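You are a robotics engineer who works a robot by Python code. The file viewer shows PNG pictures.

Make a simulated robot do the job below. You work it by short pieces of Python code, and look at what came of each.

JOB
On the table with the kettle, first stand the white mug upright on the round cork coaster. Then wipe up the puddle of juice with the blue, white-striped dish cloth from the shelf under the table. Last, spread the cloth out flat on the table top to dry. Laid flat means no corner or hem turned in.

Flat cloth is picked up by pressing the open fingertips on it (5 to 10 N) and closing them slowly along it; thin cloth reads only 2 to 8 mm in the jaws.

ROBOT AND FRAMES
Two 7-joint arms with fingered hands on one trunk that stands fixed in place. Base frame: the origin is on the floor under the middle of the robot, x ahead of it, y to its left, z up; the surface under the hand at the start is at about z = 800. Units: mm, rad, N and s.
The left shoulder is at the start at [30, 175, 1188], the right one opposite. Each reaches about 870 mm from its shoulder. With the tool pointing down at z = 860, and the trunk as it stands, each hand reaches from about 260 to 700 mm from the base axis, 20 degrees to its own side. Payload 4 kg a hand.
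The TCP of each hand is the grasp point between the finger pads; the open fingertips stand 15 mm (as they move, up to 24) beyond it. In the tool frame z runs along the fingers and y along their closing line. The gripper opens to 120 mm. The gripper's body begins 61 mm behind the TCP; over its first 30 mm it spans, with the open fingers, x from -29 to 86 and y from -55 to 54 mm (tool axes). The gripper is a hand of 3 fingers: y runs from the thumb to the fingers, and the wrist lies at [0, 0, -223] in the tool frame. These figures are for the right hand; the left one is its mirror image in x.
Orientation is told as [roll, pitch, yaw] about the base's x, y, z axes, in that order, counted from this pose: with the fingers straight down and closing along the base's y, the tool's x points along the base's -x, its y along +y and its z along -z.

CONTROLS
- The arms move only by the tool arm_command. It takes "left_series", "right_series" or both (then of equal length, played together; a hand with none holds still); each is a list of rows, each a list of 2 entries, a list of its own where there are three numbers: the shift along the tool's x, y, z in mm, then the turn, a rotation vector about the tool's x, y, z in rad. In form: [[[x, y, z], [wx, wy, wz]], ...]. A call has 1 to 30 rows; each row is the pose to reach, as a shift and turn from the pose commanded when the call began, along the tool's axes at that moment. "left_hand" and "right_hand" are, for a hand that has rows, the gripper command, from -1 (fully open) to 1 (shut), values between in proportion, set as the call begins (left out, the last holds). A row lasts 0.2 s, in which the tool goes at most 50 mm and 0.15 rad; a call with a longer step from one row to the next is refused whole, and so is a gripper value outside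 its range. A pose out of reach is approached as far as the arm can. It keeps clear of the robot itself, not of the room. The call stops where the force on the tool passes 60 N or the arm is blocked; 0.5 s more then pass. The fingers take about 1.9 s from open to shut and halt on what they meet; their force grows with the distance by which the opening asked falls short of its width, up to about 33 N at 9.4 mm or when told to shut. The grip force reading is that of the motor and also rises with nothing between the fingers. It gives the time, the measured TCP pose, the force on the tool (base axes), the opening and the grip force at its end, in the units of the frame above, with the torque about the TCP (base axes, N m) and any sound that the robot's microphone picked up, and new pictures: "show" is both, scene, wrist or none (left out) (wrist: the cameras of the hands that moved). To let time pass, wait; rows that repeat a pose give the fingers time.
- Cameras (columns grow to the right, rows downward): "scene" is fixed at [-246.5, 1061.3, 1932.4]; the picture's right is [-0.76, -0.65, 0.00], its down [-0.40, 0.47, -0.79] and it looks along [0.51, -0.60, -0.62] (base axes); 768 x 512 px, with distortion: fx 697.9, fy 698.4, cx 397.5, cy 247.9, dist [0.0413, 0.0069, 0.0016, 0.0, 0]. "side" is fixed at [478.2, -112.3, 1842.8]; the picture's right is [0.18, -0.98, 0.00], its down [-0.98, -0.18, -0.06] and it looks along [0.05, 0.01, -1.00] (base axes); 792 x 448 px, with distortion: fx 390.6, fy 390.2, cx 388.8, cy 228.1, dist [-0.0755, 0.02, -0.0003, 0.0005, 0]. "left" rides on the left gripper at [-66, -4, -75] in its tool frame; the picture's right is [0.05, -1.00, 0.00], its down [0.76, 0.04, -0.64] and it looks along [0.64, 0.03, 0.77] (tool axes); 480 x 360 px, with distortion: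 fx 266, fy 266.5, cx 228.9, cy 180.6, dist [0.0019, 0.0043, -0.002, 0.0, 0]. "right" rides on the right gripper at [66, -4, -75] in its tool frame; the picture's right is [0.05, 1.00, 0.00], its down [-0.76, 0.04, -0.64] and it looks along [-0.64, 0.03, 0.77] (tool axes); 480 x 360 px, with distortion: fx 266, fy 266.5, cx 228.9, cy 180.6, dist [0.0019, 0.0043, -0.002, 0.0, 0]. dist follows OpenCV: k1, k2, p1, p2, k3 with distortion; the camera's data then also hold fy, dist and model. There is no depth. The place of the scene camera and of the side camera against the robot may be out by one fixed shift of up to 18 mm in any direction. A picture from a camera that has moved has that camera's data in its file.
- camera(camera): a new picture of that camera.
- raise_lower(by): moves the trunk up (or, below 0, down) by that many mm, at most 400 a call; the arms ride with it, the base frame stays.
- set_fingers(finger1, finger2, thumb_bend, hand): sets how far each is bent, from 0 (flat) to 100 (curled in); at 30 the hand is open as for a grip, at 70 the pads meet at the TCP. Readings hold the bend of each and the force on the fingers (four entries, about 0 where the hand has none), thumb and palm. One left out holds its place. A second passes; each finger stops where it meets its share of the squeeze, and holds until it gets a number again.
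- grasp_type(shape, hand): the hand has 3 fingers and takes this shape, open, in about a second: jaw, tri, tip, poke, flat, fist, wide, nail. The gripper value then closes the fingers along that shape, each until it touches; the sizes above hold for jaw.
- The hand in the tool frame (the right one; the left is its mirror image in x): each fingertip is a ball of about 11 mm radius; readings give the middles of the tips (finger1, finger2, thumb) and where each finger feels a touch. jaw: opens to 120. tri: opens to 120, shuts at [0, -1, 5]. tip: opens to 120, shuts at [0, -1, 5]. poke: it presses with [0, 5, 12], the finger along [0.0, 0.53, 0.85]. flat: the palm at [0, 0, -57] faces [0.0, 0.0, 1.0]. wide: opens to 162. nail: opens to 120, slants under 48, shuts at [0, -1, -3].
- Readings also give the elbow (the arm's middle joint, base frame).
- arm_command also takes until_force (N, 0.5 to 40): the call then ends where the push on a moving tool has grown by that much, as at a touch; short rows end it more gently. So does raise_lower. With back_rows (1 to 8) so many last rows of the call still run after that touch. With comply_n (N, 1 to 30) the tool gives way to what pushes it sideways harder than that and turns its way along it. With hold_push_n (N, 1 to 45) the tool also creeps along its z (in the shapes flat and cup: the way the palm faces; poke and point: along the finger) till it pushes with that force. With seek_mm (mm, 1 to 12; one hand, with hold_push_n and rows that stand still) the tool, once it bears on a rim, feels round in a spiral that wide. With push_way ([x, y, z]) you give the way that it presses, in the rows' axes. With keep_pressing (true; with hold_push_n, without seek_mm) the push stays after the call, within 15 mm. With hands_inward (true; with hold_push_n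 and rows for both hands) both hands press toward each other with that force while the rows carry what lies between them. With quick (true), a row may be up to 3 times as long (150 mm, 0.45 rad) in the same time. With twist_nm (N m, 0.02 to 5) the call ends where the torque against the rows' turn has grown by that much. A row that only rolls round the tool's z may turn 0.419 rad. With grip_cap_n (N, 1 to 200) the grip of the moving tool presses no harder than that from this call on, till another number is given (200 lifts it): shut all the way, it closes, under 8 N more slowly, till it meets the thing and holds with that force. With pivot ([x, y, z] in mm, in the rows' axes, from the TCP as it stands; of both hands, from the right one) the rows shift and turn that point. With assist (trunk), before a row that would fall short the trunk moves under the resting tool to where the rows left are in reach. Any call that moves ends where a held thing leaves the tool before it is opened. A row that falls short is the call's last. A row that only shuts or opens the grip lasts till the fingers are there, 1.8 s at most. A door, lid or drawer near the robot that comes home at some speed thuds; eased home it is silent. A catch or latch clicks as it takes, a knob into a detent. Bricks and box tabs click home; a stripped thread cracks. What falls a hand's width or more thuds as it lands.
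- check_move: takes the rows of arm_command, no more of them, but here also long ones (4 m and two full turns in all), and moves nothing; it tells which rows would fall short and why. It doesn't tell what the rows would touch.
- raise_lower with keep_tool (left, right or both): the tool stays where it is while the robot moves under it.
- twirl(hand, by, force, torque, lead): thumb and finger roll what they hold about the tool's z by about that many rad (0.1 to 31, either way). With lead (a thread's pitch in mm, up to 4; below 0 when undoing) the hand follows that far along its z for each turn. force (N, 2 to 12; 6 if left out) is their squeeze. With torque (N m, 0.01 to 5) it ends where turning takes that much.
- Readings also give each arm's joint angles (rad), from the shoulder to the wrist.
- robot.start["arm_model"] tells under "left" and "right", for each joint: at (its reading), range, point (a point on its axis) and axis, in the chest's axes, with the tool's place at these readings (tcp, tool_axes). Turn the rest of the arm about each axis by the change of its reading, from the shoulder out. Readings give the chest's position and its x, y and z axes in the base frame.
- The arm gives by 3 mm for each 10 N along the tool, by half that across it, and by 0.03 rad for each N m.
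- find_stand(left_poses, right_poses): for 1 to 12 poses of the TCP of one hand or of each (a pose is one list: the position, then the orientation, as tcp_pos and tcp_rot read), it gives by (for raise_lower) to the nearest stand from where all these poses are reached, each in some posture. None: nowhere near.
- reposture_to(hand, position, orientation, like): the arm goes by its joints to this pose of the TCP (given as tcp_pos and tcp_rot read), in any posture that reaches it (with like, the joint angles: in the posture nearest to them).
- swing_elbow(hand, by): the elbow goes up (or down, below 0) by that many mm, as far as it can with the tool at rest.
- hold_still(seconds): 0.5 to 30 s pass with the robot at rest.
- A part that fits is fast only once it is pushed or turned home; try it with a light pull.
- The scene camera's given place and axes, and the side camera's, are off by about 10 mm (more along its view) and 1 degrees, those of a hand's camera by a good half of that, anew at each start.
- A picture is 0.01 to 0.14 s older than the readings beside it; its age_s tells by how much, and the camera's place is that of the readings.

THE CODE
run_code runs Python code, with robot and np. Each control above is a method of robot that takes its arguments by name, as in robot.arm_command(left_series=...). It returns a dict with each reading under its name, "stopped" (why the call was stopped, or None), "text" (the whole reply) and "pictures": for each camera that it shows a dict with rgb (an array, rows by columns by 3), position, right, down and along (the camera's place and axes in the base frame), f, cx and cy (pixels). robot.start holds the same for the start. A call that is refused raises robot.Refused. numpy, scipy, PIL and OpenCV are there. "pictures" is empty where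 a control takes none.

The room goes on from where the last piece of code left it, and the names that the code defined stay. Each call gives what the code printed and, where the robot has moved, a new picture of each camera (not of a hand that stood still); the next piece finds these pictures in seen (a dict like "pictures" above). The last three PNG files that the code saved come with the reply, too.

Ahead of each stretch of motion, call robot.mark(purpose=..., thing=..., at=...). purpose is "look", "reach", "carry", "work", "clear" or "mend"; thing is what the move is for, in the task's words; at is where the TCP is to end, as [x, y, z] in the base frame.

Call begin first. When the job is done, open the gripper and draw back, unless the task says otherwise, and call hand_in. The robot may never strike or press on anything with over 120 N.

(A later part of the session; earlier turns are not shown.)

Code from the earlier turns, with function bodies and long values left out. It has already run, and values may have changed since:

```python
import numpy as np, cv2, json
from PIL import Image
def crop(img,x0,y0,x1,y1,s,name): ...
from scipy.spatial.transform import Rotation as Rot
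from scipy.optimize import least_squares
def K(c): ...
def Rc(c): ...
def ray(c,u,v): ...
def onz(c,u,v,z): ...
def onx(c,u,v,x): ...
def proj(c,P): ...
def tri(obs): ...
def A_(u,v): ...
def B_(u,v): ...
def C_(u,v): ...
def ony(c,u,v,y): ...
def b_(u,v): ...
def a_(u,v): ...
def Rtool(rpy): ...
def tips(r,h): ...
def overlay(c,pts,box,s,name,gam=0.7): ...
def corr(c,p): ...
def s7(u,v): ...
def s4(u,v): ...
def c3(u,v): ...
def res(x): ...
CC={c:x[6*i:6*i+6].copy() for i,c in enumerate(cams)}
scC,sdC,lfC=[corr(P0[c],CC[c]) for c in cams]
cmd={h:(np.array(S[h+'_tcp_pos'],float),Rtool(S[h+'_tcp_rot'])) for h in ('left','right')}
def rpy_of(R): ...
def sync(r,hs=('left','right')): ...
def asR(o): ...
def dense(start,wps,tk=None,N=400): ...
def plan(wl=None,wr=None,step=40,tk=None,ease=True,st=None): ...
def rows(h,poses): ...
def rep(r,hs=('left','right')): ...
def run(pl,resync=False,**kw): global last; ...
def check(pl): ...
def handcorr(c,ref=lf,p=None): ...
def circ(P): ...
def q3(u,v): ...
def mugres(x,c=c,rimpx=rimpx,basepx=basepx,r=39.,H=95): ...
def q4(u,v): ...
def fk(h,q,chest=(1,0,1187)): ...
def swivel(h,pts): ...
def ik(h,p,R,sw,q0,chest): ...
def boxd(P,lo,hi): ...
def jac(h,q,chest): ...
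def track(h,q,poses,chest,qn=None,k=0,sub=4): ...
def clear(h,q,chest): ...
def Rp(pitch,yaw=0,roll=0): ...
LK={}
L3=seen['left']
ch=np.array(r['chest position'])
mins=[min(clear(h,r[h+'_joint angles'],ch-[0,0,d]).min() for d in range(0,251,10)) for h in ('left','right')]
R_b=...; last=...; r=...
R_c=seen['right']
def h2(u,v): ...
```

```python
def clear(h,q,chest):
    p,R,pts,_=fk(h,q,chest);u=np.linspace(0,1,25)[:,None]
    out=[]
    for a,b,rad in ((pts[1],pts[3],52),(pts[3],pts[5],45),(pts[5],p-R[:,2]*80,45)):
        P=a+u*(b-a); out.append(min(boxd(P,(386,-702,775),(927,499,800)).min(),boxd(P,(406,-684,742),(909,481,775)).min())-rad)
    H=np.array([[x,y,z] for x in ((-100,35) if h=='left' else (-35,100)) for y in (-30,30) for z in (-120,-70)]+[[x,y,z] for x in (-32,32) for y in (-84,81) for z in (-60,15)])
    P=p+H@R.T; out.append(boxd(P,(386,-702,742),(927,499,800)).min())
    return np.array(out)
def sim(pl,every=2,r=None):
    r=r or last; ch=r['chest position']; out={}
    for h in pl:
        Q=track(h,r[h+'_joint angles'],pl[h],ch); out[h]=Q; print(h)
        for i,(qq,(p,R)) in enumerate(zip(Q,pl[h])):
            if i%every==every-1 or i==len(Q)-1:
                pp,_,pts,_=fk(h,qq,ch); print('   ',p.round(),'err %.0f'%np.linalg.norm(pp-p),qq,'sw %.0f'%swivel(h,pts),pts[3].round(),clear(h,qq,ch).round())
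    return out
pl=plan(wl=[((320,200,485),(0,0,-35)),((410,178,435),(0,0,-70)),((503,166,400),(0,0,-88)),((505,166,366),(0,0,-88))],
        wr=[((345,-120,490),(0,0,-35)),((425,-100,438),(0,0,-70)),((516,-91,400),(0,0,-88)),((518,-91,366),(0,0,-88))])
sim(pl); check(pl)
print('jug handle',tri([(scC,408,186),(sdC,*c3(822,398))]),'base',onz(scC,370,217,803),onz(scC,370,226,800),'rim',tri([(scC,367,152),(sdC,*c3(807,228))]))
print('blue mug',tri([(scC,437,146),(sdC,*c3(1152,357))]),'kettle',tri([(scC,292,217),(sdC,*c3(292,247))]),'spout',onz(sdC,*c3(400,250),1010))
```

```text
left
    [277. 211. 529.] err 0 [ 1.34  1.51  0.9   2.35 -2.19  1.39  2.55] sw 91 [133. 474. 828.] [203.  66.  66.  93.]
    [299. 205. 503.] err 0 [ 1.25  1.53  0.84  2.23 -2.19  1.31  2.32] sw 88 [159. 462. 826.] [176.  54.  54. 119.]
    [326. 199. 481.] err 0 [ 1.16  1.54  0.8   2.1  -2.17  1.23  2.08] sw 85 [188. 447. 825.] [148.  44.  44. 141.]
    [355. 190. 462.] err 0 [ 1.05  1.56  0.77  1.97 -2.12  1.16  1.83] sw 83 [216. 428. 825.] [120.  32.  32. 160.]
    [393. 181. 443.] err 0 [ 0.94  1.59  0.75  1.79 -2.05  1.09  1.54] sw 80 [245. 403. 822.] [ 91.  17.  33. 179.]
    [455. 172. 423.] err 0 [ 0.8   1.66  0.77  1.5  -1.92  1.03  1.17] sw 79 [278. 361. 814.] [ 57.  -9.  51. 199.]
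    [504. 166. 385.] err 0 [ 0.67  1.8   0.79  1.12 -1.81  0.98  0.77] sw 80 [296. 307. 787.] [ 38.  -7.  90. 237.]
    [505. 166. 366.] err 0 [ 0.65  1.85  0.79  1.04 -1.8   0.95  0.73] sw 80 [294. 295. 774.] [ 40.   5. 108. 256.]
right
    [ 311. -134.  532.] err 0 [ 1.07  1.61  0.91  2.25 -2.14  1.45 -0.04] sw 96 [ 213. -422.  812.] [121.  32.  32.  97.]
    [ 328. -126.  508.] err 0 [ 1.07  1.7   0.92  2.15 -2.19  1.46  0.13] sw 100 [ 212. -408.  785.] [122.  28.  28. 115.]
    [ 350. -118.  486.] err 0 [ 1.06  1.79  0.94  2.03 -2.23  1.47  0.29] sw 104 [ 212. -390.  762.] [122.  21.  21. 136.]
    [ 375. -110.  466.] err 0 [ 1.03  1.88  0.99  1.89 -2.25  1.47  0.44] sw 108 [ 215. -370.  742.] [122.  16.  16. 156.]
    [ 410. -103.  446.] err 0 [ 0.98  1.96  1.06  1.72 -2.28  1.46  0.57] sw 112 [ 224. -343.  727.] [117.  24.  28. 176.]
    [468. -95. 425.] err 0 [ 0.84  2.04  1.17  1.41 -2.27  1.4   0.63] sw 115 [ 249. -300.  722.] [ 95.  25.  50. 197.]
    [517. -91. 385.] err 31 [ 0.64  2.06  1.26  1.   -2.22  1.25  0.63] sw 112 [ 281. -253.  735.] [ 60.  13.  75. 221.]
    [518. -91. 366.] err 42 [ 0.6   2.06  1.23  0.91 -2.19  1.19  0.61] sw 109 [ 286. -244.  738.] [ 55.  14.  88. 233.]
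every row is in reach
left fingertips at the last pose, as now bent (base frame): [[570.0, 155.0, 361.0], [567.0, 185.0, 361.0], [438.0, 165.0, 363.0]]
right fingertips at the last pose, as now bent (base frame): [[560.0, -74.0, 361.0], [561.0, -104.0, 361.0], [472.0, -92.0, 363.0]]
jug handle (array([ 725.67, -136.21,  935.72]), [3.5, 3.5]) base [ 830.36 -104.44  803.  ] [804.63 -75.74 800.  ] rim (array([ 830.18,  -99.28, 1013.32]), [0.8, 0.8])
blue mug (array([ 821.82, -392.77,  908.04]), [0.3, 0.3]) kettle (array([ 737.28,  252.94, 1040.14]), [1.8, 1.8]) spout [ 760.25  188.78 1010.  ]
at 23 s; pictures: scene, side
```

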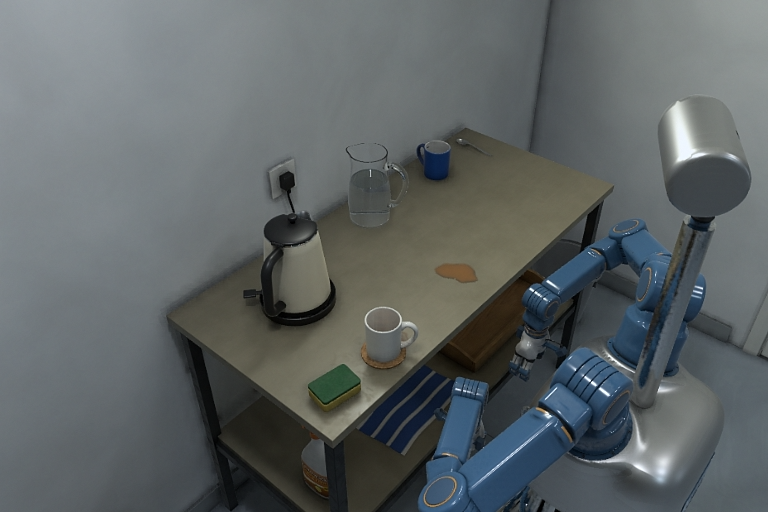

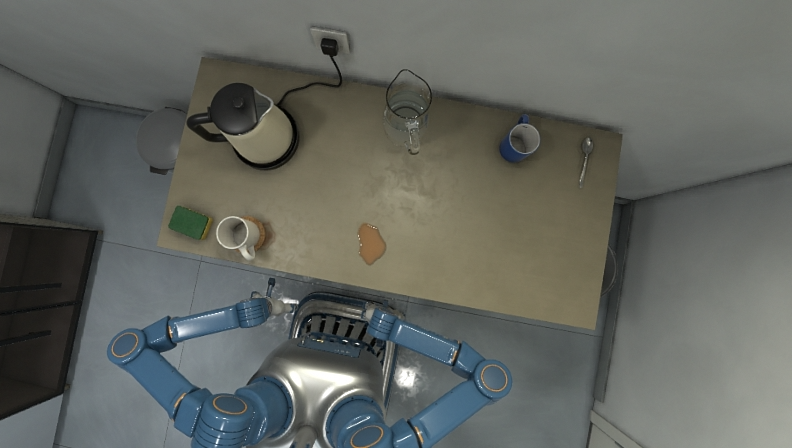

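```python
def links(h,q,chest):
    p,R,pts,ax=fk(h,q,chest)
    s,e,w=pts[1],pts[3],pts[5]
    ua=s+ax[2]*((e-s)@ax[2]); fa=w+ax[4]*((e-w)@ax[4])
    return [(s,s+(ua-s)*0.8,45),(e-ax[3]*25,e+ax[3]*25,50),(e,fa+(w-fa)*0.3,45),(fa+(w-fa)*0.3,w,40),(w,p-R[:,2]*80,42)]
def clear(h,q,chest):
    u=np.linspace(0,1,25)[:,None];out=[]
    for a,b,rad in links(h,q,chest):
        P=a+u*(b-a); out.append(min(boxd(P,(386,-702,775),(927,499,800)).min(),boxd(P,(406,-684,742),(909,481,775)).min())-rad)
    return np.array(out)
def drawlinks(cam,r,name,box,s):
    x0,y0,x1,y1=box
    im=cv2.resize(cam['rgb'][y0:y1,x0:x1],None,fx=s,fy=s,interpolation=cv2.INTER_CUBIC)
    for h in ('left','right'):
        for a,b,rad in links(h,r[h+'_joint angles'],r['chest position']):
            for t in np.linspace(0,1,4):
                P=a+t*(b-a);uv=proj(cam,P)[0];d=(P-cam['position'])@cam['along']
                cv2.circle(im,(int((uv[0]-x0+.5)*s),int((uv[1]-y0+.5)*s)),int(rad/d*cam['f']*s),(255,60,60),1)
    Image.fromarray(im).save(name)
def fixc(c,n): return corr(c,CC[n])
drawlinks(fixc(seen['side'],'side'),last,'a.png',(90,260,540,448),3)
drawlinks(fixc(seen['scene'],'scene'),last,'b.png',(400,200,720,512),3)
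for h,pg in (('left',(505,166,368)),('right',(518,-91,368))):
  for roll in (0,):
    q=np.array(last[h+'_joint angles'])
    for sw in (70,80,90,100,110):
        q,e=ik(h,np.array(pg,float),Rp(0,-88),sw,q,last['chest position']);pts=fk(h,q,last['chest position'])[2]
        print(h,'err %.1f'%e,'sw %.0f'%swivel(h,pts),q,pts[3].round(),clear(h,q,last['chest position']).round())
```

```text
left err 0.0 sw 70 [ 0.59  1.79  0.65  1.04 -1.66  0.86  0.75] [307. 291. 793.] [100.  16. -18. -14. 109.]
left err 0.0 sw 80 [ 0.65  1.84  0.79  1.04 -1.8   0.95  0.73] [294. 297. 775.] [109.  27.  -1.   4. 109.]
left err 0.0 sw 90 [ 0.71  1.91  0.92  1.04 -1.93  1.04  0.7 ] [281. 299. 757.] [121.  40.  18.  22. 109.]
left err 0.0 sw 100 [ 0.76  1.98  1.06  1.04 -2.06  1.12  0.66] [268. 297. 740.] [134.  55.  37.  40. 109.]
left err 0.0 sw 110 [ 0.8   2.05  1.19  1.04 -2.19  1.2   0.61] [255. 292. 723.] [147.  71.  55.  55. 109.]
right err 0.0 sw 70 [ 0.41  1.87  0.64  0.91 -1.59  0.87  0.72] [ 322. -227.  788.] [ 82.   2. -29. -24. 109.]
right err 0.0 sw 80 [ 0.46  1.92  0.78  0.91 -1.74  0.95  0.72] [ 313. -234.  773.] [ 89.  10. -14.  -8. 109.]
right err 0.0 sw 90 [ 0.52  1.97  0.92  0.91 -1.88  1.03  0.69] [ 303. -237.  758.] [ 98.  19.   3.   8. 109.]
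right err 0.0 sw 100 [ 0.56  2.03  1.06  0.91 -2.02  1.1   0.66] [ 292. -237.  743.] [110.  31.  20.  25. 109.]
right err 0.3 sw 102 [ 0.57  2.05  1.1   0.91 -2.05  1.12  0.65] [ 289. -237.  739.] [113.  34.  24.  29. 109.]
at 23 s; pictures: a.png, b.png
```

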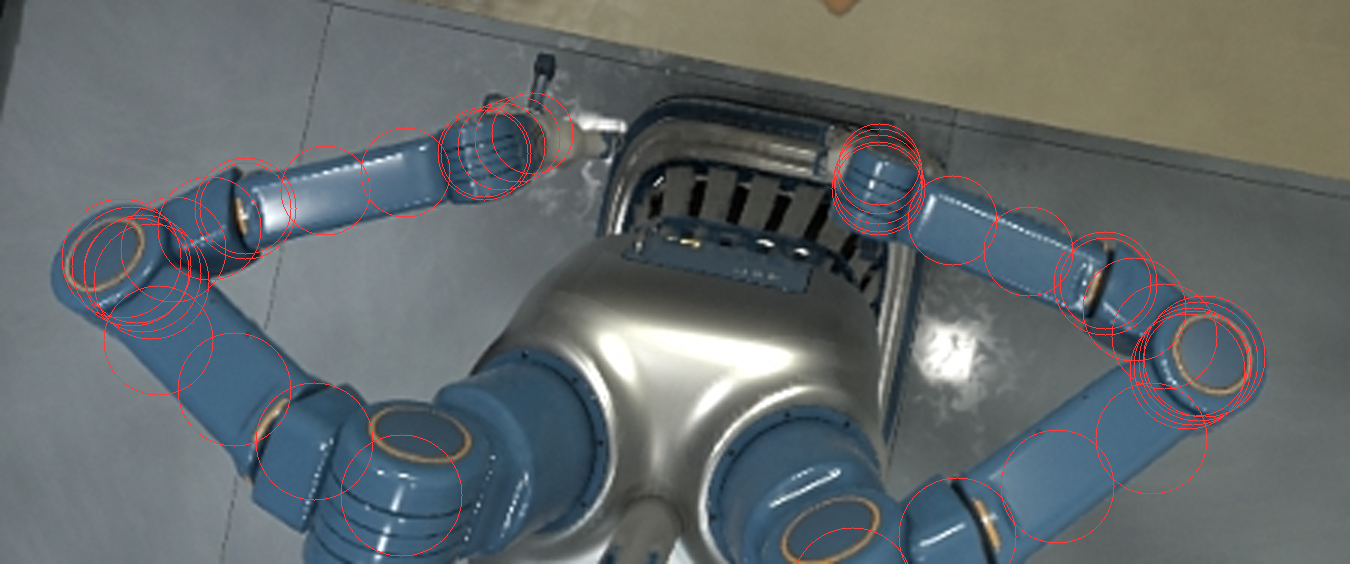

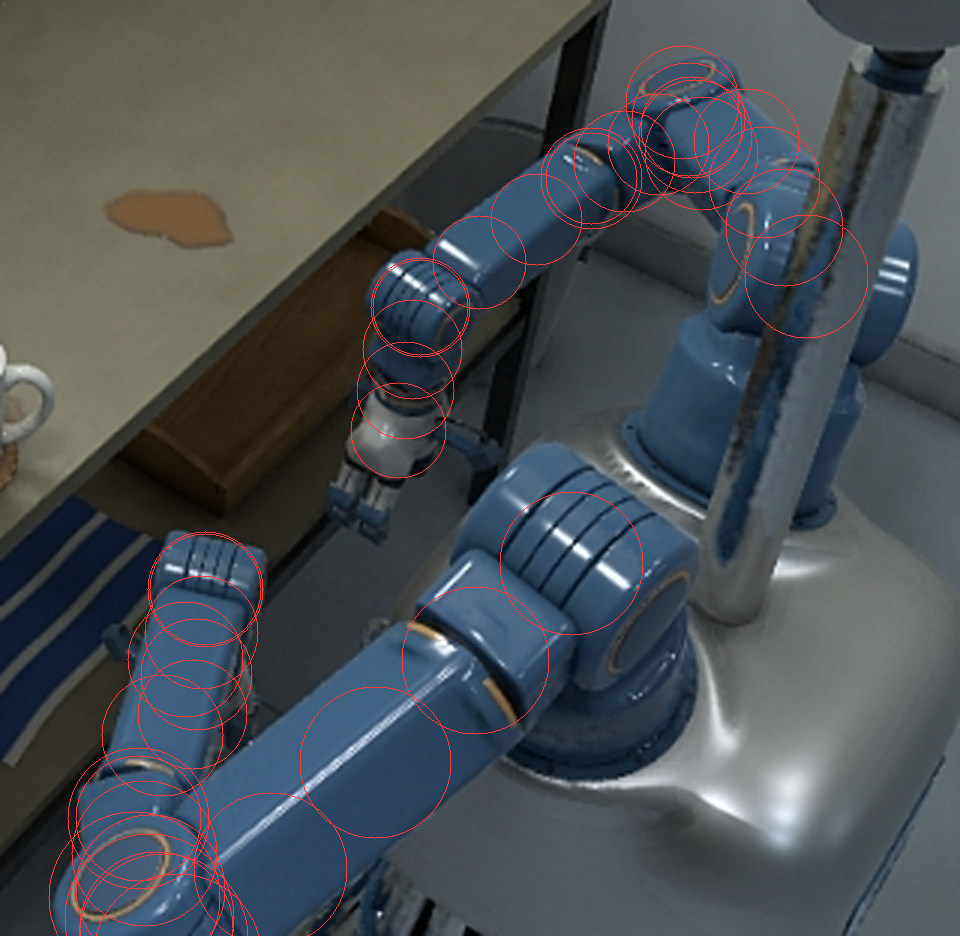

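```python
ch=last['chest position']
q1=np.array(last['left_joint angles']);q=q1
for sw in (95,100,106): q,e=ik('left',np.array((462,168,402.)),Rp(0,-88),sw,q,ch)
LK2=q;print(q,e)
for u in np.linspace(0,1,9):
    qq=q1+(LK2-q1)*u;p,R,pts,_=fk('left',qq,ch);print('   ',p.round(),np.degrees(rpy_of(R)).round(),pts[3].round(),clear('left',qq,ch).round())
plr=plan(wr=[((335,-122,470),(0,0,-35)),((395,-103,418),(0,0,-70)),((455,-93,402),(0,0,-88))],step=35)
sim(plr)
```

```text
[ 0.95  1.94  1.08  1.4  -2.2   1.28  0.79] 1.7239176900880595e-13
    [262. 216. 550.] [-0. -0. -0.] [113. 481. 831.] [276. 214. 165.  84.  82.]
    [298. 213. 532.] [  0.  -1. -11.] [131. 469. 816.] [258. 194. 143.  54.  52.]
    [332. 209. 515.] [  0.  -2. -22.] [149. 456. 802.] [242. 174. 122.  31.  29.]
    [363. 204. 497.] [  1.  -2. -33.] [166. 441. 789.] [226. 156. 103.  15.  13.]
    [391. 198. 480.] [  1.  -2. -44.] [182. 424. 776.] [212. 140.  88.   6.   4.]
    [415. 191. 461.] [  1.  -2. -55.] [197. 406. 765.] [198. 125.  76.  15.  16.]
    [435. 184. 442.] [  1.  -1. -66.] [210. 386. 754.] [187. 112.  70.  25.  35.]
    [451. 176. 423.] [  1.  -1. -77.] [222. 365. 743.] [176. 100.  67.  36.  55.]
    [462. 168. 402.] [ -0.   0. -88.] [232. 344. 734.] [167.  91.  64.  47.  75.]
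right
    [ 307. -136.  527.] err 0 [ 1.08  1.61  0.89  2.26 -2.16  1.43 -0.07] sw 95 [ 211. -423.  811.] [191. 114.  81.  42.  40.]
    [ 319. -129.  499.] err 0 [ 1.09  1.7   0.88  2.16 -2.22  1.44  0.08] sw 99 [ 206. -411.  784.] [190. 115.  85.  46.  44.]
    [ 332. -123.  474.] err 0 [ 1.09  1.79  0.89  2.06 -2.26  1.44  0.22] sw 103 [ 202. -397.  761.] [191. 118.  92.  47.  45.]
    [ 347. -117.  454.] err 0 [ 1.09  1.86  0.91  1.96 -2.3   1.44  0.35] sw 107 [ 200. -381.  740.] [193. 121.  99.  48.  46.]
    [ 366. -111.  436.] err 0 [ 1.08  1.94  0.95  1.85 -2.33  1.44  0.48] sw 111 [ 199. -363.  723.] [193. 124. 105.  53.  51.]
    [ 389. -104.  421.] err 0 [ 1.04  2.01  1.01  1.72 -2.35  1.44  0.6 ] sw 115 [ 203. -342.  709.] [191. 124. 106.  60.  58.]
    [423. -98. 409.] err 9 [ 0.97  2.06  1.1   1.56 -2.36  1.42  0.72] sw 117 [ 218. -320.  706.] [179. 111.  91.  61.  66.]
    [455. -93. 402.] err 15 [ 0.87  2.06  1.15  1.4  -2.31  1.37  0.81] sw 115 [ 240. -302.  714.] [160.  88.  67.  52.  71.]
at 23 s; pictures: none, as the robot has not moved
```

```python
pl=plan(wl=[((290,207,490),(0,0,-30)),((320,195,442),(0,0,-60)),((355,185,415),(0,0,-88))],
        wr=[((335,-122,470),(0,0,-30)),((385,-105,422),(0,0,-60)),((440,-94,404),(0,0,-88))],step=40)
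Q=sim(pl); check(pl)
q1=Q['left'][-1]
for u in np.linspace(0,1,7):
    qq=q1+(LK2-q1)*u;p,R,pts,_=fk('left',qq,ch);print('   ',p.round(),np.degrees(rpy_of(R)).round(),pts[3].round(),clear('left',qq,ch).round())
```

```text
left
    [272. 213. 528.] err 0 [ 1.35  1.51  0.89  2.36 -2.21  1.38  2.55] sw 90 [129. 475. 828.] [262. 197. 152.  76.  74.]
    [284. 209. 501.] err 0 [ 1.29  1.52  0.82  2.27 -2.23  1.3   2.34] sw 87 [148. 467. 826.] [244. 176. 135.  74.  72.]
    [297. 204. 477.] err 0 [ 1.21  1.53  0.76  2.18 -2.23  1.22  2.12] sw 84 [170. 457. 825.] [226. 154. 117.  77.  75.]
    [310. 199. 454.] err 0 [ 1.13  1.54  0.7   2.08 -2.23  1.15  1.91] sw 81 [192. 444. 823.] [207. 132.  97.  76.  74.]
    [325. 193. 437.] err 0 [ 1.05  1.55  0.65  1.99 -2.2   1.08  1.69] sw 78 [213. 430. 824.] [189. 111.  78.  72.  74.]
    [342. 188. 423.] err 0 [ 0.97  1.56  0.61  1.91 -2.17  1.01  1.46] sw 74 [234. 415. 827.] [173.  92.  58.  58.  74.]
    [355. 185. 415.] err 0 [ 0.91  1.56  0.58  1.84 -2.13  0.96  1.28] sw 72 [249. 403. 830.] [161.  80.  43.  45.  74.]
right
    [ 311. -134.  519.] err 0 [ 1.07  1.63  0.89  2.23 -2.17  1.43 -0.05] sw 96 [ 211. -420.  805.] [189. 112.  80.  42.  40.]
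    [ 327. -126.  483.] err 0 [ 1.08  1.74  0.88  2.1  -2.24  1.42  0.1 ] sw 100 [ 207. -403.  773.] [188. 113.  85.  47.  45.]
    [ 346. -118.  455.] err 0 [ 1.07  1.84  0.9   1.97 -2.28  1.42  0.26] sw 105 [ 204. -384.  747.] [189. 116.  94.  48.  46.]
    [ 369. -110.  432.] err 0 [ 1.06  1.93  0.94  1.83 -2.32  1.42  0.4 ] sw 110 [ 205. -362.  726.] [189. 118. 101.  55.  53.]
    [ 393. -103.  418.] err 0 [ 1.03  2.01  1.01  1.7  -2.34  1.42  0.55] sw 114 [ 208. -340.  711.] [187. 119. 101.  61.  60.]
    [419. -97. 408.] err 8 [ 0.98  2.06  1.08  1.57 -2.36  1.42  0.7 ] sw 117 [ 216. -321.  705.] [181. 113.  94.  62.  68.]
    [440. -94. 404.] err 14 [ 0.91  2.06  1.12  1.47 -2.34  1.39  0.84] sw 116 [ 230. -310.  710.] [168.  98.  78.  57.  69.]
every row is in reach
left fingertips at the last pose, as now bent (base frame): [[419.0, 173.0, 410.0], [417.0, 203.0, 410.0], [288.0, 183.0, 412.0]]
right fingertips at the last pose, as now bent (base frame): [[482.0, -77.0, 399.0], [483.0, -107.0, 399.0], [394.0, -96.0, 401.0]]
    [355. 185. 415.] [  0.   0. -88.] [249. 403. 830.] [161.  80.  43.  45.  74.]
    [383. 175. 414.] [  2.   0. -89.] [248. 394. 812.] [158.  76.  41.  42.  68.]
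    [408. 169. 413.] [  3.   0. -90.] [246. 385. 795.] [156.  75.  42.  37.  65.]
    [429. 165. 412.] [  3.   0. -90.] [244. 376. 779.] [157.  77.  46.  35.  65.]
    [445. 164. 411.] [  3.   0. -89.] [240. 365. 763.] [159.  80.  52.  36.  67.]
    [456. 165. 407.] [  2.   0. -89.] [237. 355. 748.] [163.  85.  57.  40.  70.]
    [462. 168. 402.] [ -0.   0. -88.] [232. 344. 734.] [167.  91.  64.  47.  75.]
at 23 s; pictures: scene, side
```

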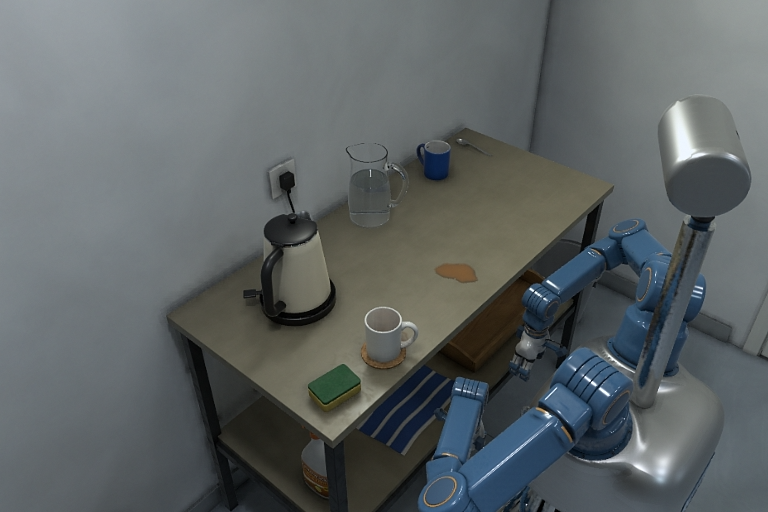

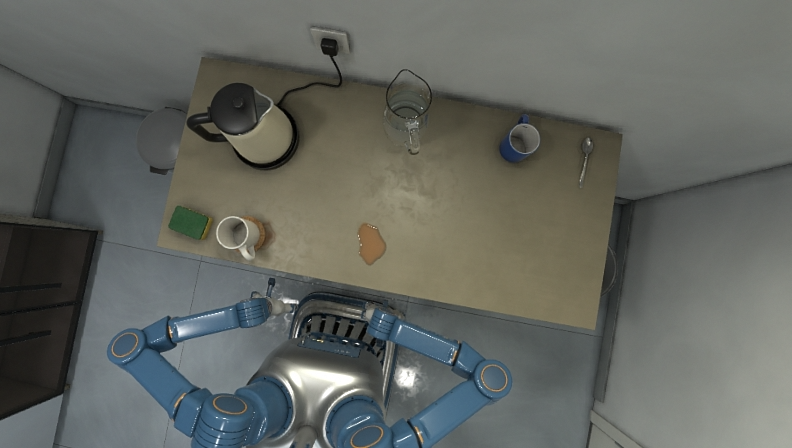

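```python
def state(r=None):
    r=r or last
    for h in ('left','right'):
        q=r[h+'_joint angles'];print(h,q,'sw %.0f'%swivel(h,fk(h,q,r['chest position'])[2]),clear(h,q,r['chest position']).round())
robot.mark(purpose='reach',thing='dish cloth',at=[505,166,368])
r=run(pl,left_hand=-0.1); state()
```

```text
t 26.4 stopped: None chest [0.2, 0.0, 938.0]
  left [354.1, 186.8, 415.4] [ -0.06   0.   -88.06] F [0.5, 0.7, 0.5] open 65.8 grip 0.1 elbow [249.5, 404.9, 829.5]
  right [438.5, -93.2, 403.9] [  0.06  -0.11 -87.95] F [0.3, -0.1, -0.1] open 65.6 grip 0.1 elbow [286.8, -318.8, 774.7]
  | left joints allow a turn about the tool's z of: [5.76, -2.094] | right joints allow a turn about the tool's z of: [2.094, -4.189]
left [0.913, 1.546, 0.581, 1.855, -2.124, 0.955, 1.285] sw 71 [162.  80.  43.  45.  74.]
right [0.724, 1.819, 0.822, 1.485, -2.051, 1.129, 1.051] sw 90 [119.  37.  17.  17.  73.]
at 26 s; pictures: scene, right, left, side
```

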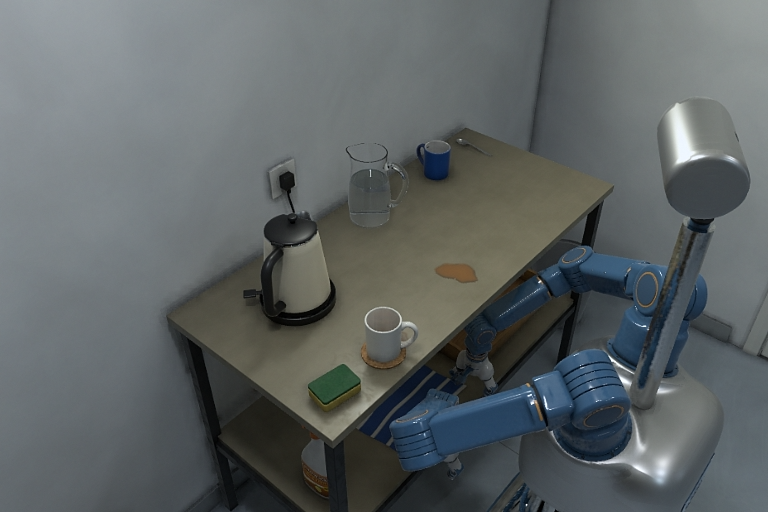

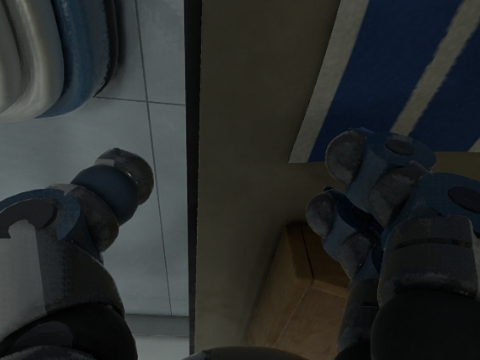

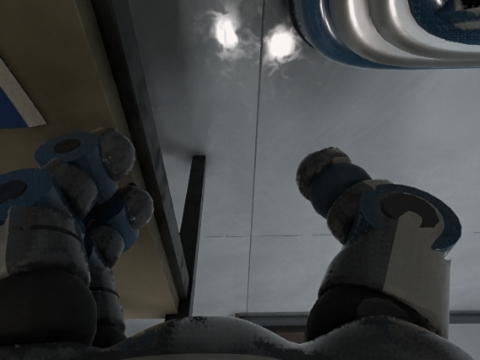

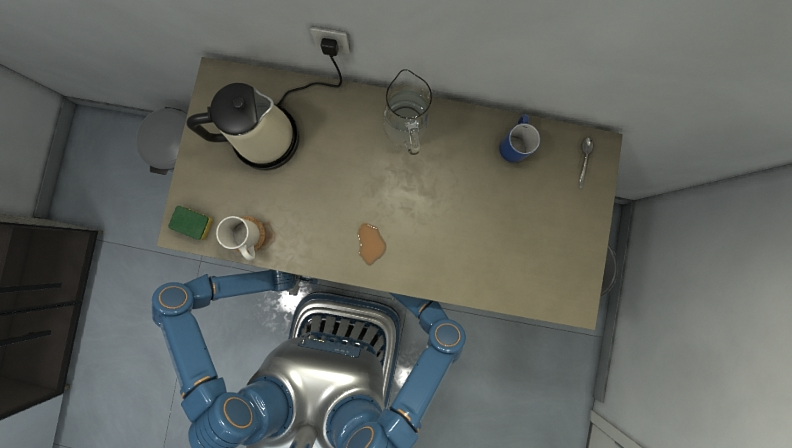

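```python
R_d=seen['right'];L4=seen['left']
overlay(R_d,[],(180,0,480,260),3,'a.png',0.45)
overlay(L4,[],(0,0,240,240),4,'b.png',0.45)
print('FR',tri([(R_b,*h2(476,218)),(R_c,242,187.5),(R_d,289,163)]))
print('FL',tri([(R_b,*h2(767,219)),(scC,*A_(497,902)[1:]),(handcorr(L4),46,124)]))
def ikj2(h,p,R,j2,q0,chest):
    def f(q):
        pp,RR,pts,_=fk(h,q,chest); return np.r_[pp-p,300*Rot.from_matrix(RR@R.T).as_rotvec(),100*(q[1]-j2)]
    s=least_squares(f,q0,max_nfev=60); return s.x,np.linalg.norm(s.fun)
ch=last['chest position']
for h,y in (('right',-91),('left',166)):
  for x in (460,480,500,518):
    o=[]
    for z in (368,390):
      for lean in (0,20):
        R=Rot.from_euler('x',np.radians(lean*(1 if h=='right' else -1))).as_matrix()@Rp(0,-88)
        q,e=ikj2(h,np.array((x,y,z),float),R,1.82,np.array(last[h+'_joint angles']) if h=='right' else LK2,ch)
        o.append((z,lean,round(e),round(clear(h,q,ch).min())))
    print(h,x,o)
```

```text
FR (array([ 473.41, -113.  ,  355.93]), [1.9, 2.4, 1.8])
FL (array([457.62, 188.57, 359.92]), [2.5, 1.1, 1.6])
right 460 [(368, 0, 0, -4), (368, 20, 0, 27), (390, 0, 0, 1), (390, 20, 0, 32)]
right 480 [(368, 0, 0, -18), (368, 20, 0, 11), (390, 0, 0, -12), (390, 20, 0, 17)]
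right 500 [(368, 0, 0, -31), (368, 20, 0, -5), (390, 0, 0, -26), (390, 20, 0, 2)]
right 518 [(368, 0, 0, -44), (368, 20, 0, -21), (390, 0, 0, -38), (390, 20, 0, -13)]
left 460 [(368, 0, 0, 30), (368, 20, 0, 54), (390, 0, 0, 30), (390, 20, 0, 50)]
left 480 [(368, 0, 0, 15), (368, 20, 0, 39), (390, 0, 0, 18), (390, 20, 0, 37)]
left 500 [(368, 0, 0, -1), (368, 20, 0, 20), (390, 0, 0, 4), (390, 20, 0, 24)]
left 518 [(368, 0, 0, -16), (368, 20, 0, 2), (390, 0, 0, -10), (390, 20, 0, 10)]
at 26 s; pictures: a.png, b.png
```

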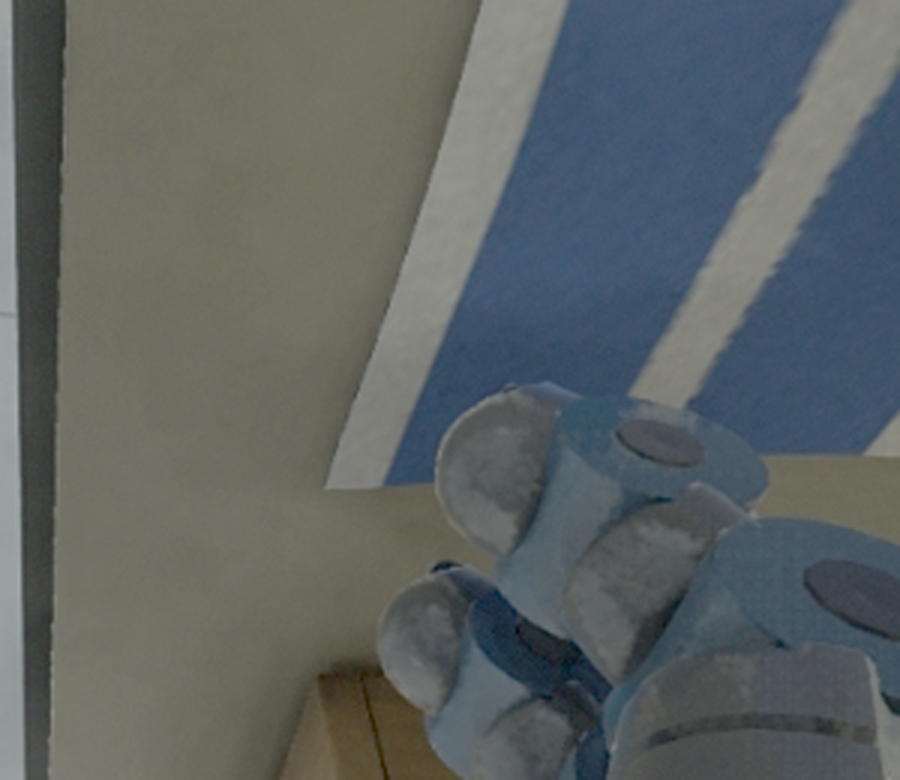

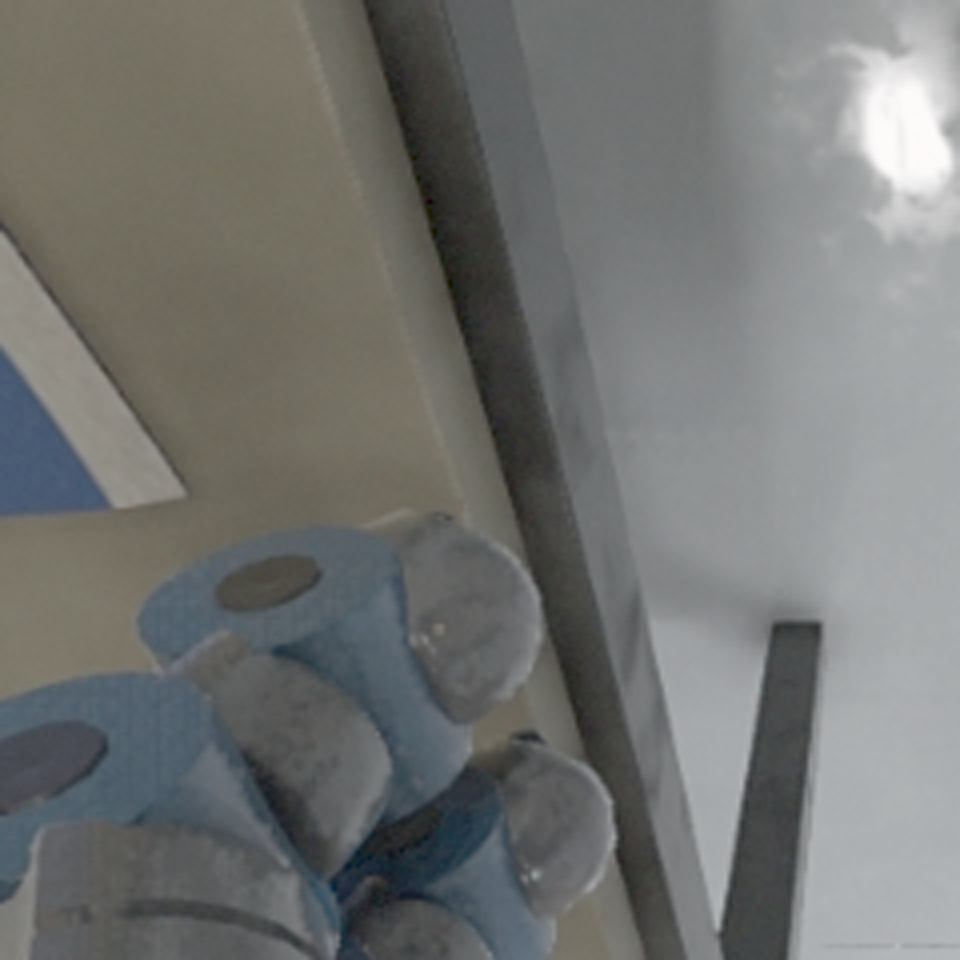

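```python
r=robot.reposture_to(hand='left',position=[462,166,398],orientation=[0,0,float(np.radians(-88))],like=[float(v) for v in LK2]); last=r; sync(r,['left']); rep(r); state(); print(LK2)
```

```text
t 27.9 stopped: None chest [0.2, -0.1, 937.7]
  left [461.5, 166.2, 397.3] [ -0.17   0.   -88.18] F [0.7, -1.0, 0.5] open 65.9 grip 0.1 elbow [244.3, 344.4, 746.8]
  right [438.4, -93.3, 404.1] [ -0.06  -0.23 -87.78] F [-0.6, -0.1, -0.4] open 65.6 grip 0.1 elbow [281.6, -316.8, 774.4]
left [0.909, 1.883, 0.997, 1.4, -2.124, 1.211, 0.834] sw 99 [156.  77.  50.  40.  79.]
right [0.726, 1.819, 0.824, 1.489, -2.053, 1.129, 1.049] sw 90 [119.  37.  18.  18.  73.]
[ 0.95  1.94  1.08  1.4  -2.2   1.28  0.79]
at 28 s; pictures: scene, left, side
```

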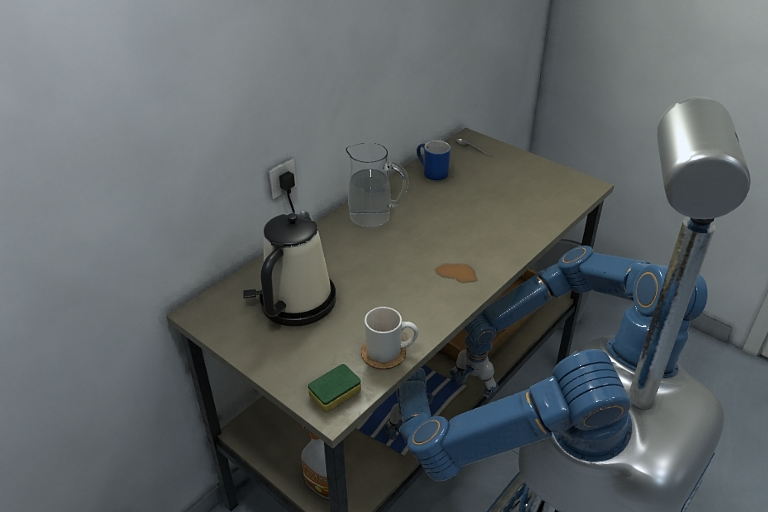

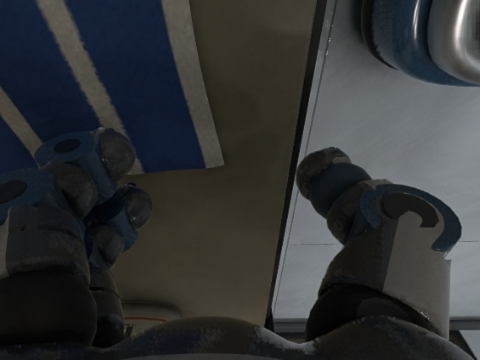

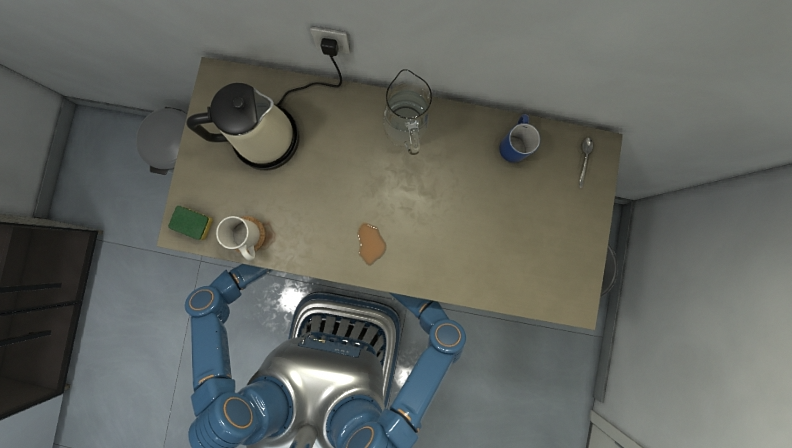

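```python
L5=seen['left']
print('FL',tri([(handcorr(L4),46,124),(handcorr(L5),224,166)]),tri([(L4,46,124),(L5,224,166)]))
for z in (356,360):
    c=handcorr(L5)
    print(z,'left hem',[onz(c,u,v,z)[:2] for u,v in ((224,166),(212,120),(200,70),(189,0))],'side',onz(c,150,172,z)[:2],'shelf edge',onz(c,298,120,z)[:2],onz(handcorr(L4),95,60,z)[:2])
    print(z,'right hem',[onz(R_d,u,v,z)[:2] for u,v in ((289,163),(305,118),(324,62),(341,0))],'side',onz(R_d,470,152,z)[:2],'shelf edge',onz(R_d,199,130,z)[:2])
for j2 in (1.82,1.9,1.96,2.02):
    print(j2,[(x,round(clear('right',ikj2('right',np.array((x,-91,372.)),Rp(0,-88),j2,np.array(last['right_joint angles']),ch)[0],ch).min())) for x in (470,480,490,500,518)])
```

```text
FL (array([461.57, 192.96, 352.8 ]), [0.5, 0.5]) (array([465.04, 195.35, 346.17]), [0.4, 0.4])
356 left hem [array([461.59, 191.16]), array([466.81, 161.47]), array([470.72, 136.55]), array([472.6 , 110.25])] side [505.92 194.62] shelf edge [422.48 162.5 ] [417.45 155.65]
356 right hem [array([ 474.67, -114.85]), array([476.05, -86.75]), array([476.97, -60.05]), array([476.2 , -37.78])] side [571.47 -98.74] shelf edge [423.33 -98.36]
360 left hem [array([461.45, 188.14]), array([466.5 , 159.41]), array([470.29, 135.28]), array([472.11, 109.83])] side [504.36 191.49] shelf edge [423.6  160.41] [415.54 154.54]
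360 right hem [array([ 473.3 , -112.01]), array([474.63, -84.83]), array([475.52, -59.01]), array([474.77, -37.46])] side [566.92 -96.43] shelf edge [423.64 -96.06]
1.82 [(470, -10), (480, -16), (490, -23), (500, -30), (518, -43)]
1.9 [(470, 15), (480, 9), (490, 2), (500, -4), (518, -16)]
1.96 [(470, 33), (480, 27), (490, 20), (500, 14), (518, 2)]
2.02 [(470, 50), (480, 43), (490, 37), (500, 30), (518, 19)]
at 28 s; pictures: none, as the robot has not moved
```

```python
r=robot.swing_elbow(hand='right',by=-60); last=r; rep(r,['right']); state(); print([l for l in r['text'].split('\n') if not l.startswith(('left_','right_'))])
pl=plan(wl=[((484,166,382),(0,0,-88))],wr=[((450,-89,392),(0,0,-88))],step=15)
r=run(pl,left_hand=-0.67,right_hand=-0.72); state()
```

```text
t 28.9 stopped: None chest [0.3, -0.1, 937.7]
  right [438.4, -93.7, 404.0] [ -0.17  -0.11 -87.78] F [-0.2, -0.1, 0.2] open 65.6 grip 0.0 elbow [238.7, -309.7, 717.0]
left [0.909, 1.883, 0.997, 1.401, -2.126, 1.211, 0.836] sw 99 [156.  77.  50.  40.  79.]
right [0.888, 2.032, 1.073, 1.487, -2.286, 1.363, 0.88] sw 113 [161.  90.  73.  58.  73.]
['t: 28.9', 'trunk travel left (down, up): [0.0, 540.0]', 'chest position: [0.3, -0.1, 937.7]', 'chest axes: [[1.0, 0.0, -0.0005], [0.0, 1.0, 0.0], [0.0005, 0.0, 1.0]]']
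t 29.9 stopped: None chest [0.2, 0.0, 938.5]
  left [484.2, 165.6, 383.3] [ -0.17   0.   -88.18] F [0.3, 0.3, -0.4] open 100.6 grip 0.1 elbow [270.3, 325.4, 760.1]
  right [448.5, -88.5, 391.5] [ -0.06  -0.23 -87.72] F [0.0, 0.5, 0.1] open 102.9 grip 0.1 elbow [252.3, -302.4, 728.4]
  | left joints allow a turn about the tool's z of: [3.84, -2.269] | right joints allow a turn about the tool's z of: [2.094, -4.014]
left [0.792, 1.857, 0.915, 1.236, -1.998, 1.091, 0.798] sw 91 [132.  51.  25.  24.  94.]
right [0.808, 2.004, 1.021, 1.395, -2.222, 1.274, 0.895] sw 107 [144.  69.  57.  53.  85.]
at 30 s; pictures: scene, right, left, side
```

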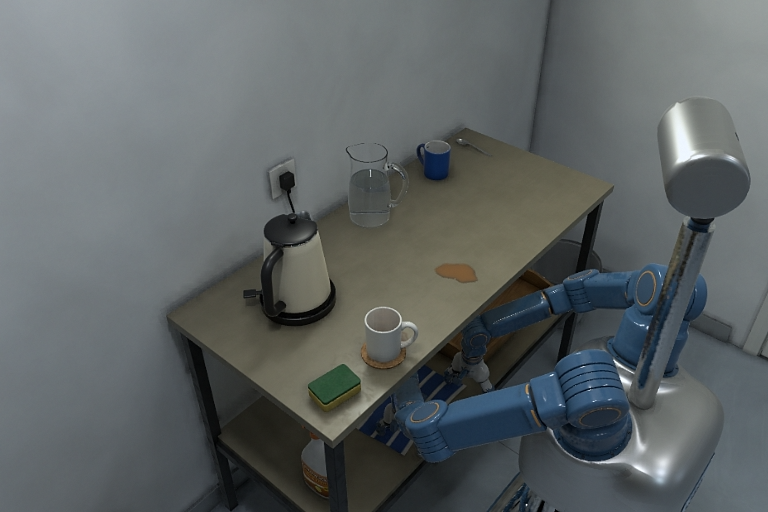

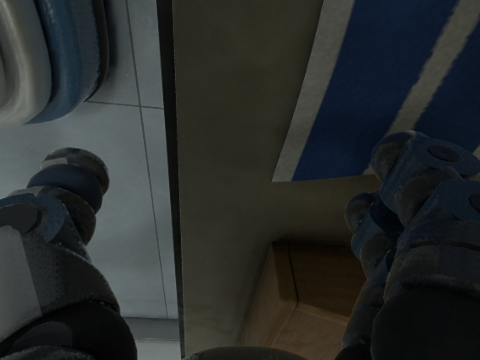

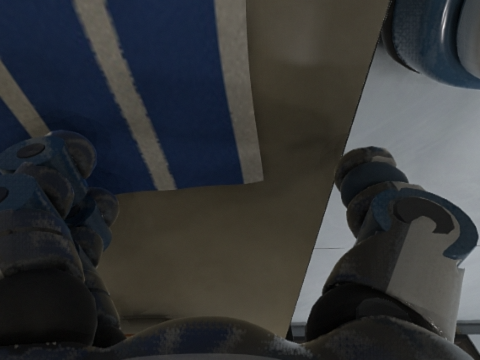

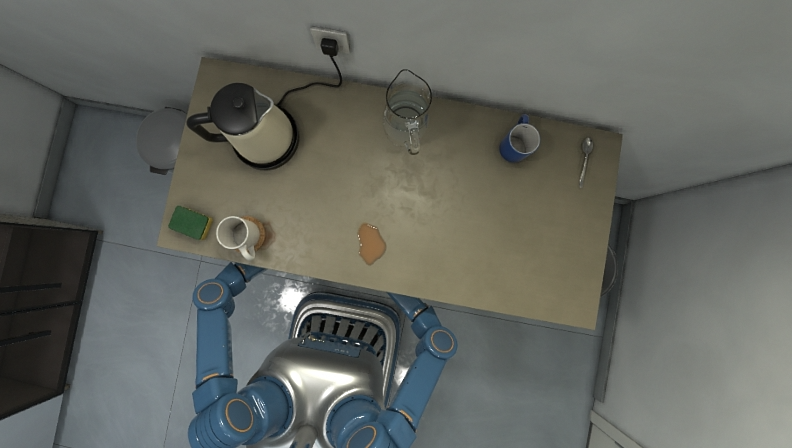

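```python
L6=seen['left'];R_e=seen['right']
print('FL',tri([(handcorr(L4),46,124),(handcorr(L5),224,166),(handcorr(L6),263,181)]),'FR',tri([(R_c,242,187.5),(R_d,289,163),(R_e,273,182)]))
def Ry(deg): return Rot.from_euler('y',np.radians(deg)).as_matrix()
def Rx(deg): return Rot.from_euler('x',np.radians(deg)).as_matrix()
RL=Ry(-2)@Rp(0,-88)
robot.mark(purpose='reach',thing='dish cloth',at=[486,167,370])
pl={'left':[(np.array((486,167,z),float),RL) for z in (377,372,368,364,360)]}
r=run(pl,until_force=6,resync=True); state()
print(r['left_finger forces'],r['left_fingertips'],r.get('left_touch'),tips(r,'left'))
```

```text
FL (array([461.72, 193.01, 352.37]), [0.3, 0.7, 0.4]) FR (array([ 474.42, -114.68,  354.97]), [2.8, 0.9, 2.0])
t 31.6 stopped: stopped in row 5 (left hand): the force on the tool changed by as much as was asked; the commanded pose now lies on the row's line, as far along as the tool got chest [0.4, 0.1, 938.5]
  left [486.6, 167.6, 365.7] [  1.66  -0.17 -88.12] F [0.0, 0.5, 2.9] open 100.7 grip 0.1 elbow [271.2, 319.6, 757.3]
  | left joints allow a turn about the tool's z of: [3.84, -2.269] | stopped in row 5 (left hand): the force on the tool changed by as much as was asked; the commanded pose now lies on the row's line, as far along as the tool got
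left [0.764, 1.857, 0.843, 1.19, -1.979, 0.993, 0.813] sw 87 [127.  47.  25.  28. 112.]
right [0.81, 2.005, 1.021, 1.395, -2.222, 1.274, 0.895] sw 107 [145.  69.  57.  54.  86.]
[0.0, 0.0, 0.0, 0.0, 3.2, 0.0] [[-15.2, 59.1, 5.3], [15.6, 61.6, 5.2], [0.3, -62.2, 3.9]] [None, None, [0.3, -62.9, 13.3]] [[546.3  154.34 362.16]
 [547.78 185.21 362.24]
 [424.56 165.85 360.  ]]
at 32 s; pictures: scene, left, side
```

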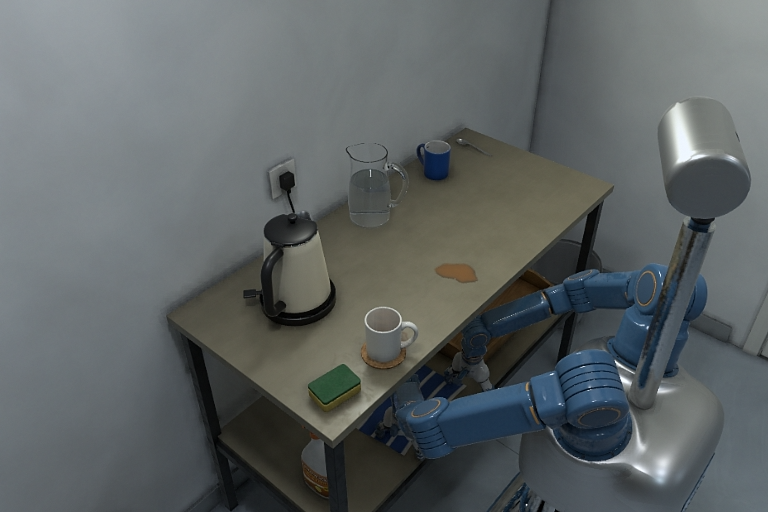

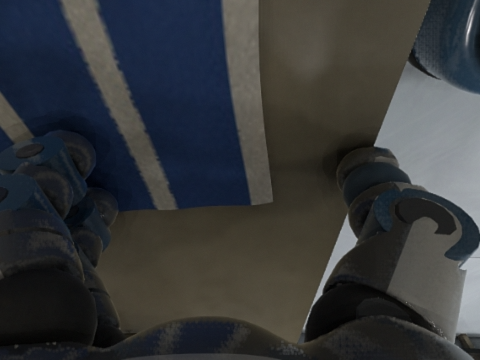

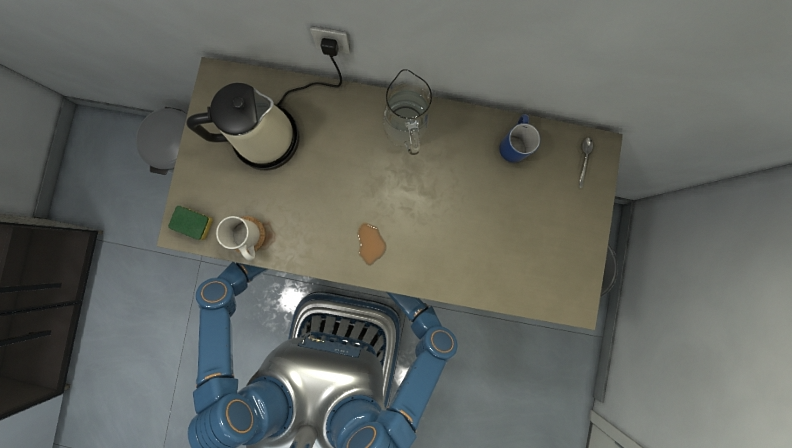

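```python
def clear(h,q,chest):
    u=np.linspace(0,1,25)[:,None];out=[]
    for a,b,rad in links(h,q,chest):
        P=a+u*(b-a); out.append(min(boxd(P,(386,-702,775),(927,499,800)).min(),boxd(P,(409,-684,743),(909,481,775)).min())-rad)
    return np.array(out)
RL=Ry(-1.0)@Rp(0,-88); RR=Ry(-1.0)@Rp(0,-84)
for j2 in (1.82,1.857,1.92): print(j2,clear('right',ikj2('right',np.array((478,-88,365.)),RR,j2,np.array(last['right_joint angles']),ch)[0],ch).round())
robot.mark(purpose='reach',thing='dish cloth',at=[478,-88,365])
pL=cmd['left'][0]
pl={'left':[(pL,RL),(pL+[0,0,-0.7],RL),(pL+[0,0,-1.5],RL)],
    'right':[(np.array((474,-88,379.)),Ry(-.6)@Rp(0,-85)),(np.array((478,-88,369.)),RR),(np.array((478,-88,365.)),RR)]}
r=run(pl,right_hand=-1); state()
for h in ('left','right'): print(r[h+'_finger forces'],r[h+'_fingertips'],r.get(h+'_touch'),tips(r,h).round(1).tolist())
```

```text
1.82 [ 89.   7. -13.  -8. 113.]
1.857 [ 95.  15.  -0.   5. 113.]
1.92 [107.  28.  20.  25. 113.]
t 32.6 stopped: None chest [0.2, 0.0, 938.3]
  left [486.5, 168.0, 365.4] [  1.6   -0.17 -87.66] F [-0.4, -0.5, 6.4] open 100.9 grip 0.1 elbow [271.2, 319.6, 757.3]
  right [477.5, -88.4, 363.9] [  1.09  -0.46 -83.77] F [0.0, 0.1, 0.0] open 120.1 grip 0.1 elbow [284.8, -274.6, 744.4]
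  | left joints allow a turn about the tool's z of: [3.84, -2.269] | right joints allow a turn about the tool's z of: [2.269, -3.84]
left [0.764, 1.857, 0.845, 1.187, -1.977, 0.995, 0.817] sw 87 [127.  47.  28.  31. 113.]
right [0.658, 1.963, 0.906, 1.182, -2.072, 1.082, 0.803] sw 95 [117.  38.  33.  37. 113.]
[0.0, 0.0, 0.1, 0.1, 3.7, 0.0] [[-15.2, 59.1, 5.3], [15.6, 61.6, 5.2], [0.3, -62.2, 3.9]] [None, None, [-0.4, -63.2, 12.8]] [[546.3, 155.2, 361.8], [547.5, 186.1, 361.9], [424.5, 165.8, 359.8]]
[0.0, 0.0, 0.0, 0.0, 0.0, 0.0] [[14.8, 70.7, 4.7], [-15.5, 72.0, 4.5], [0.2, -71.8, 3.2]] None [[546.3, -66.0, 360.4], [550.8, -96.0, 360.9], [406.2, -96.0, 359.3]]
at 33 s; pictures: scene, right, side
```

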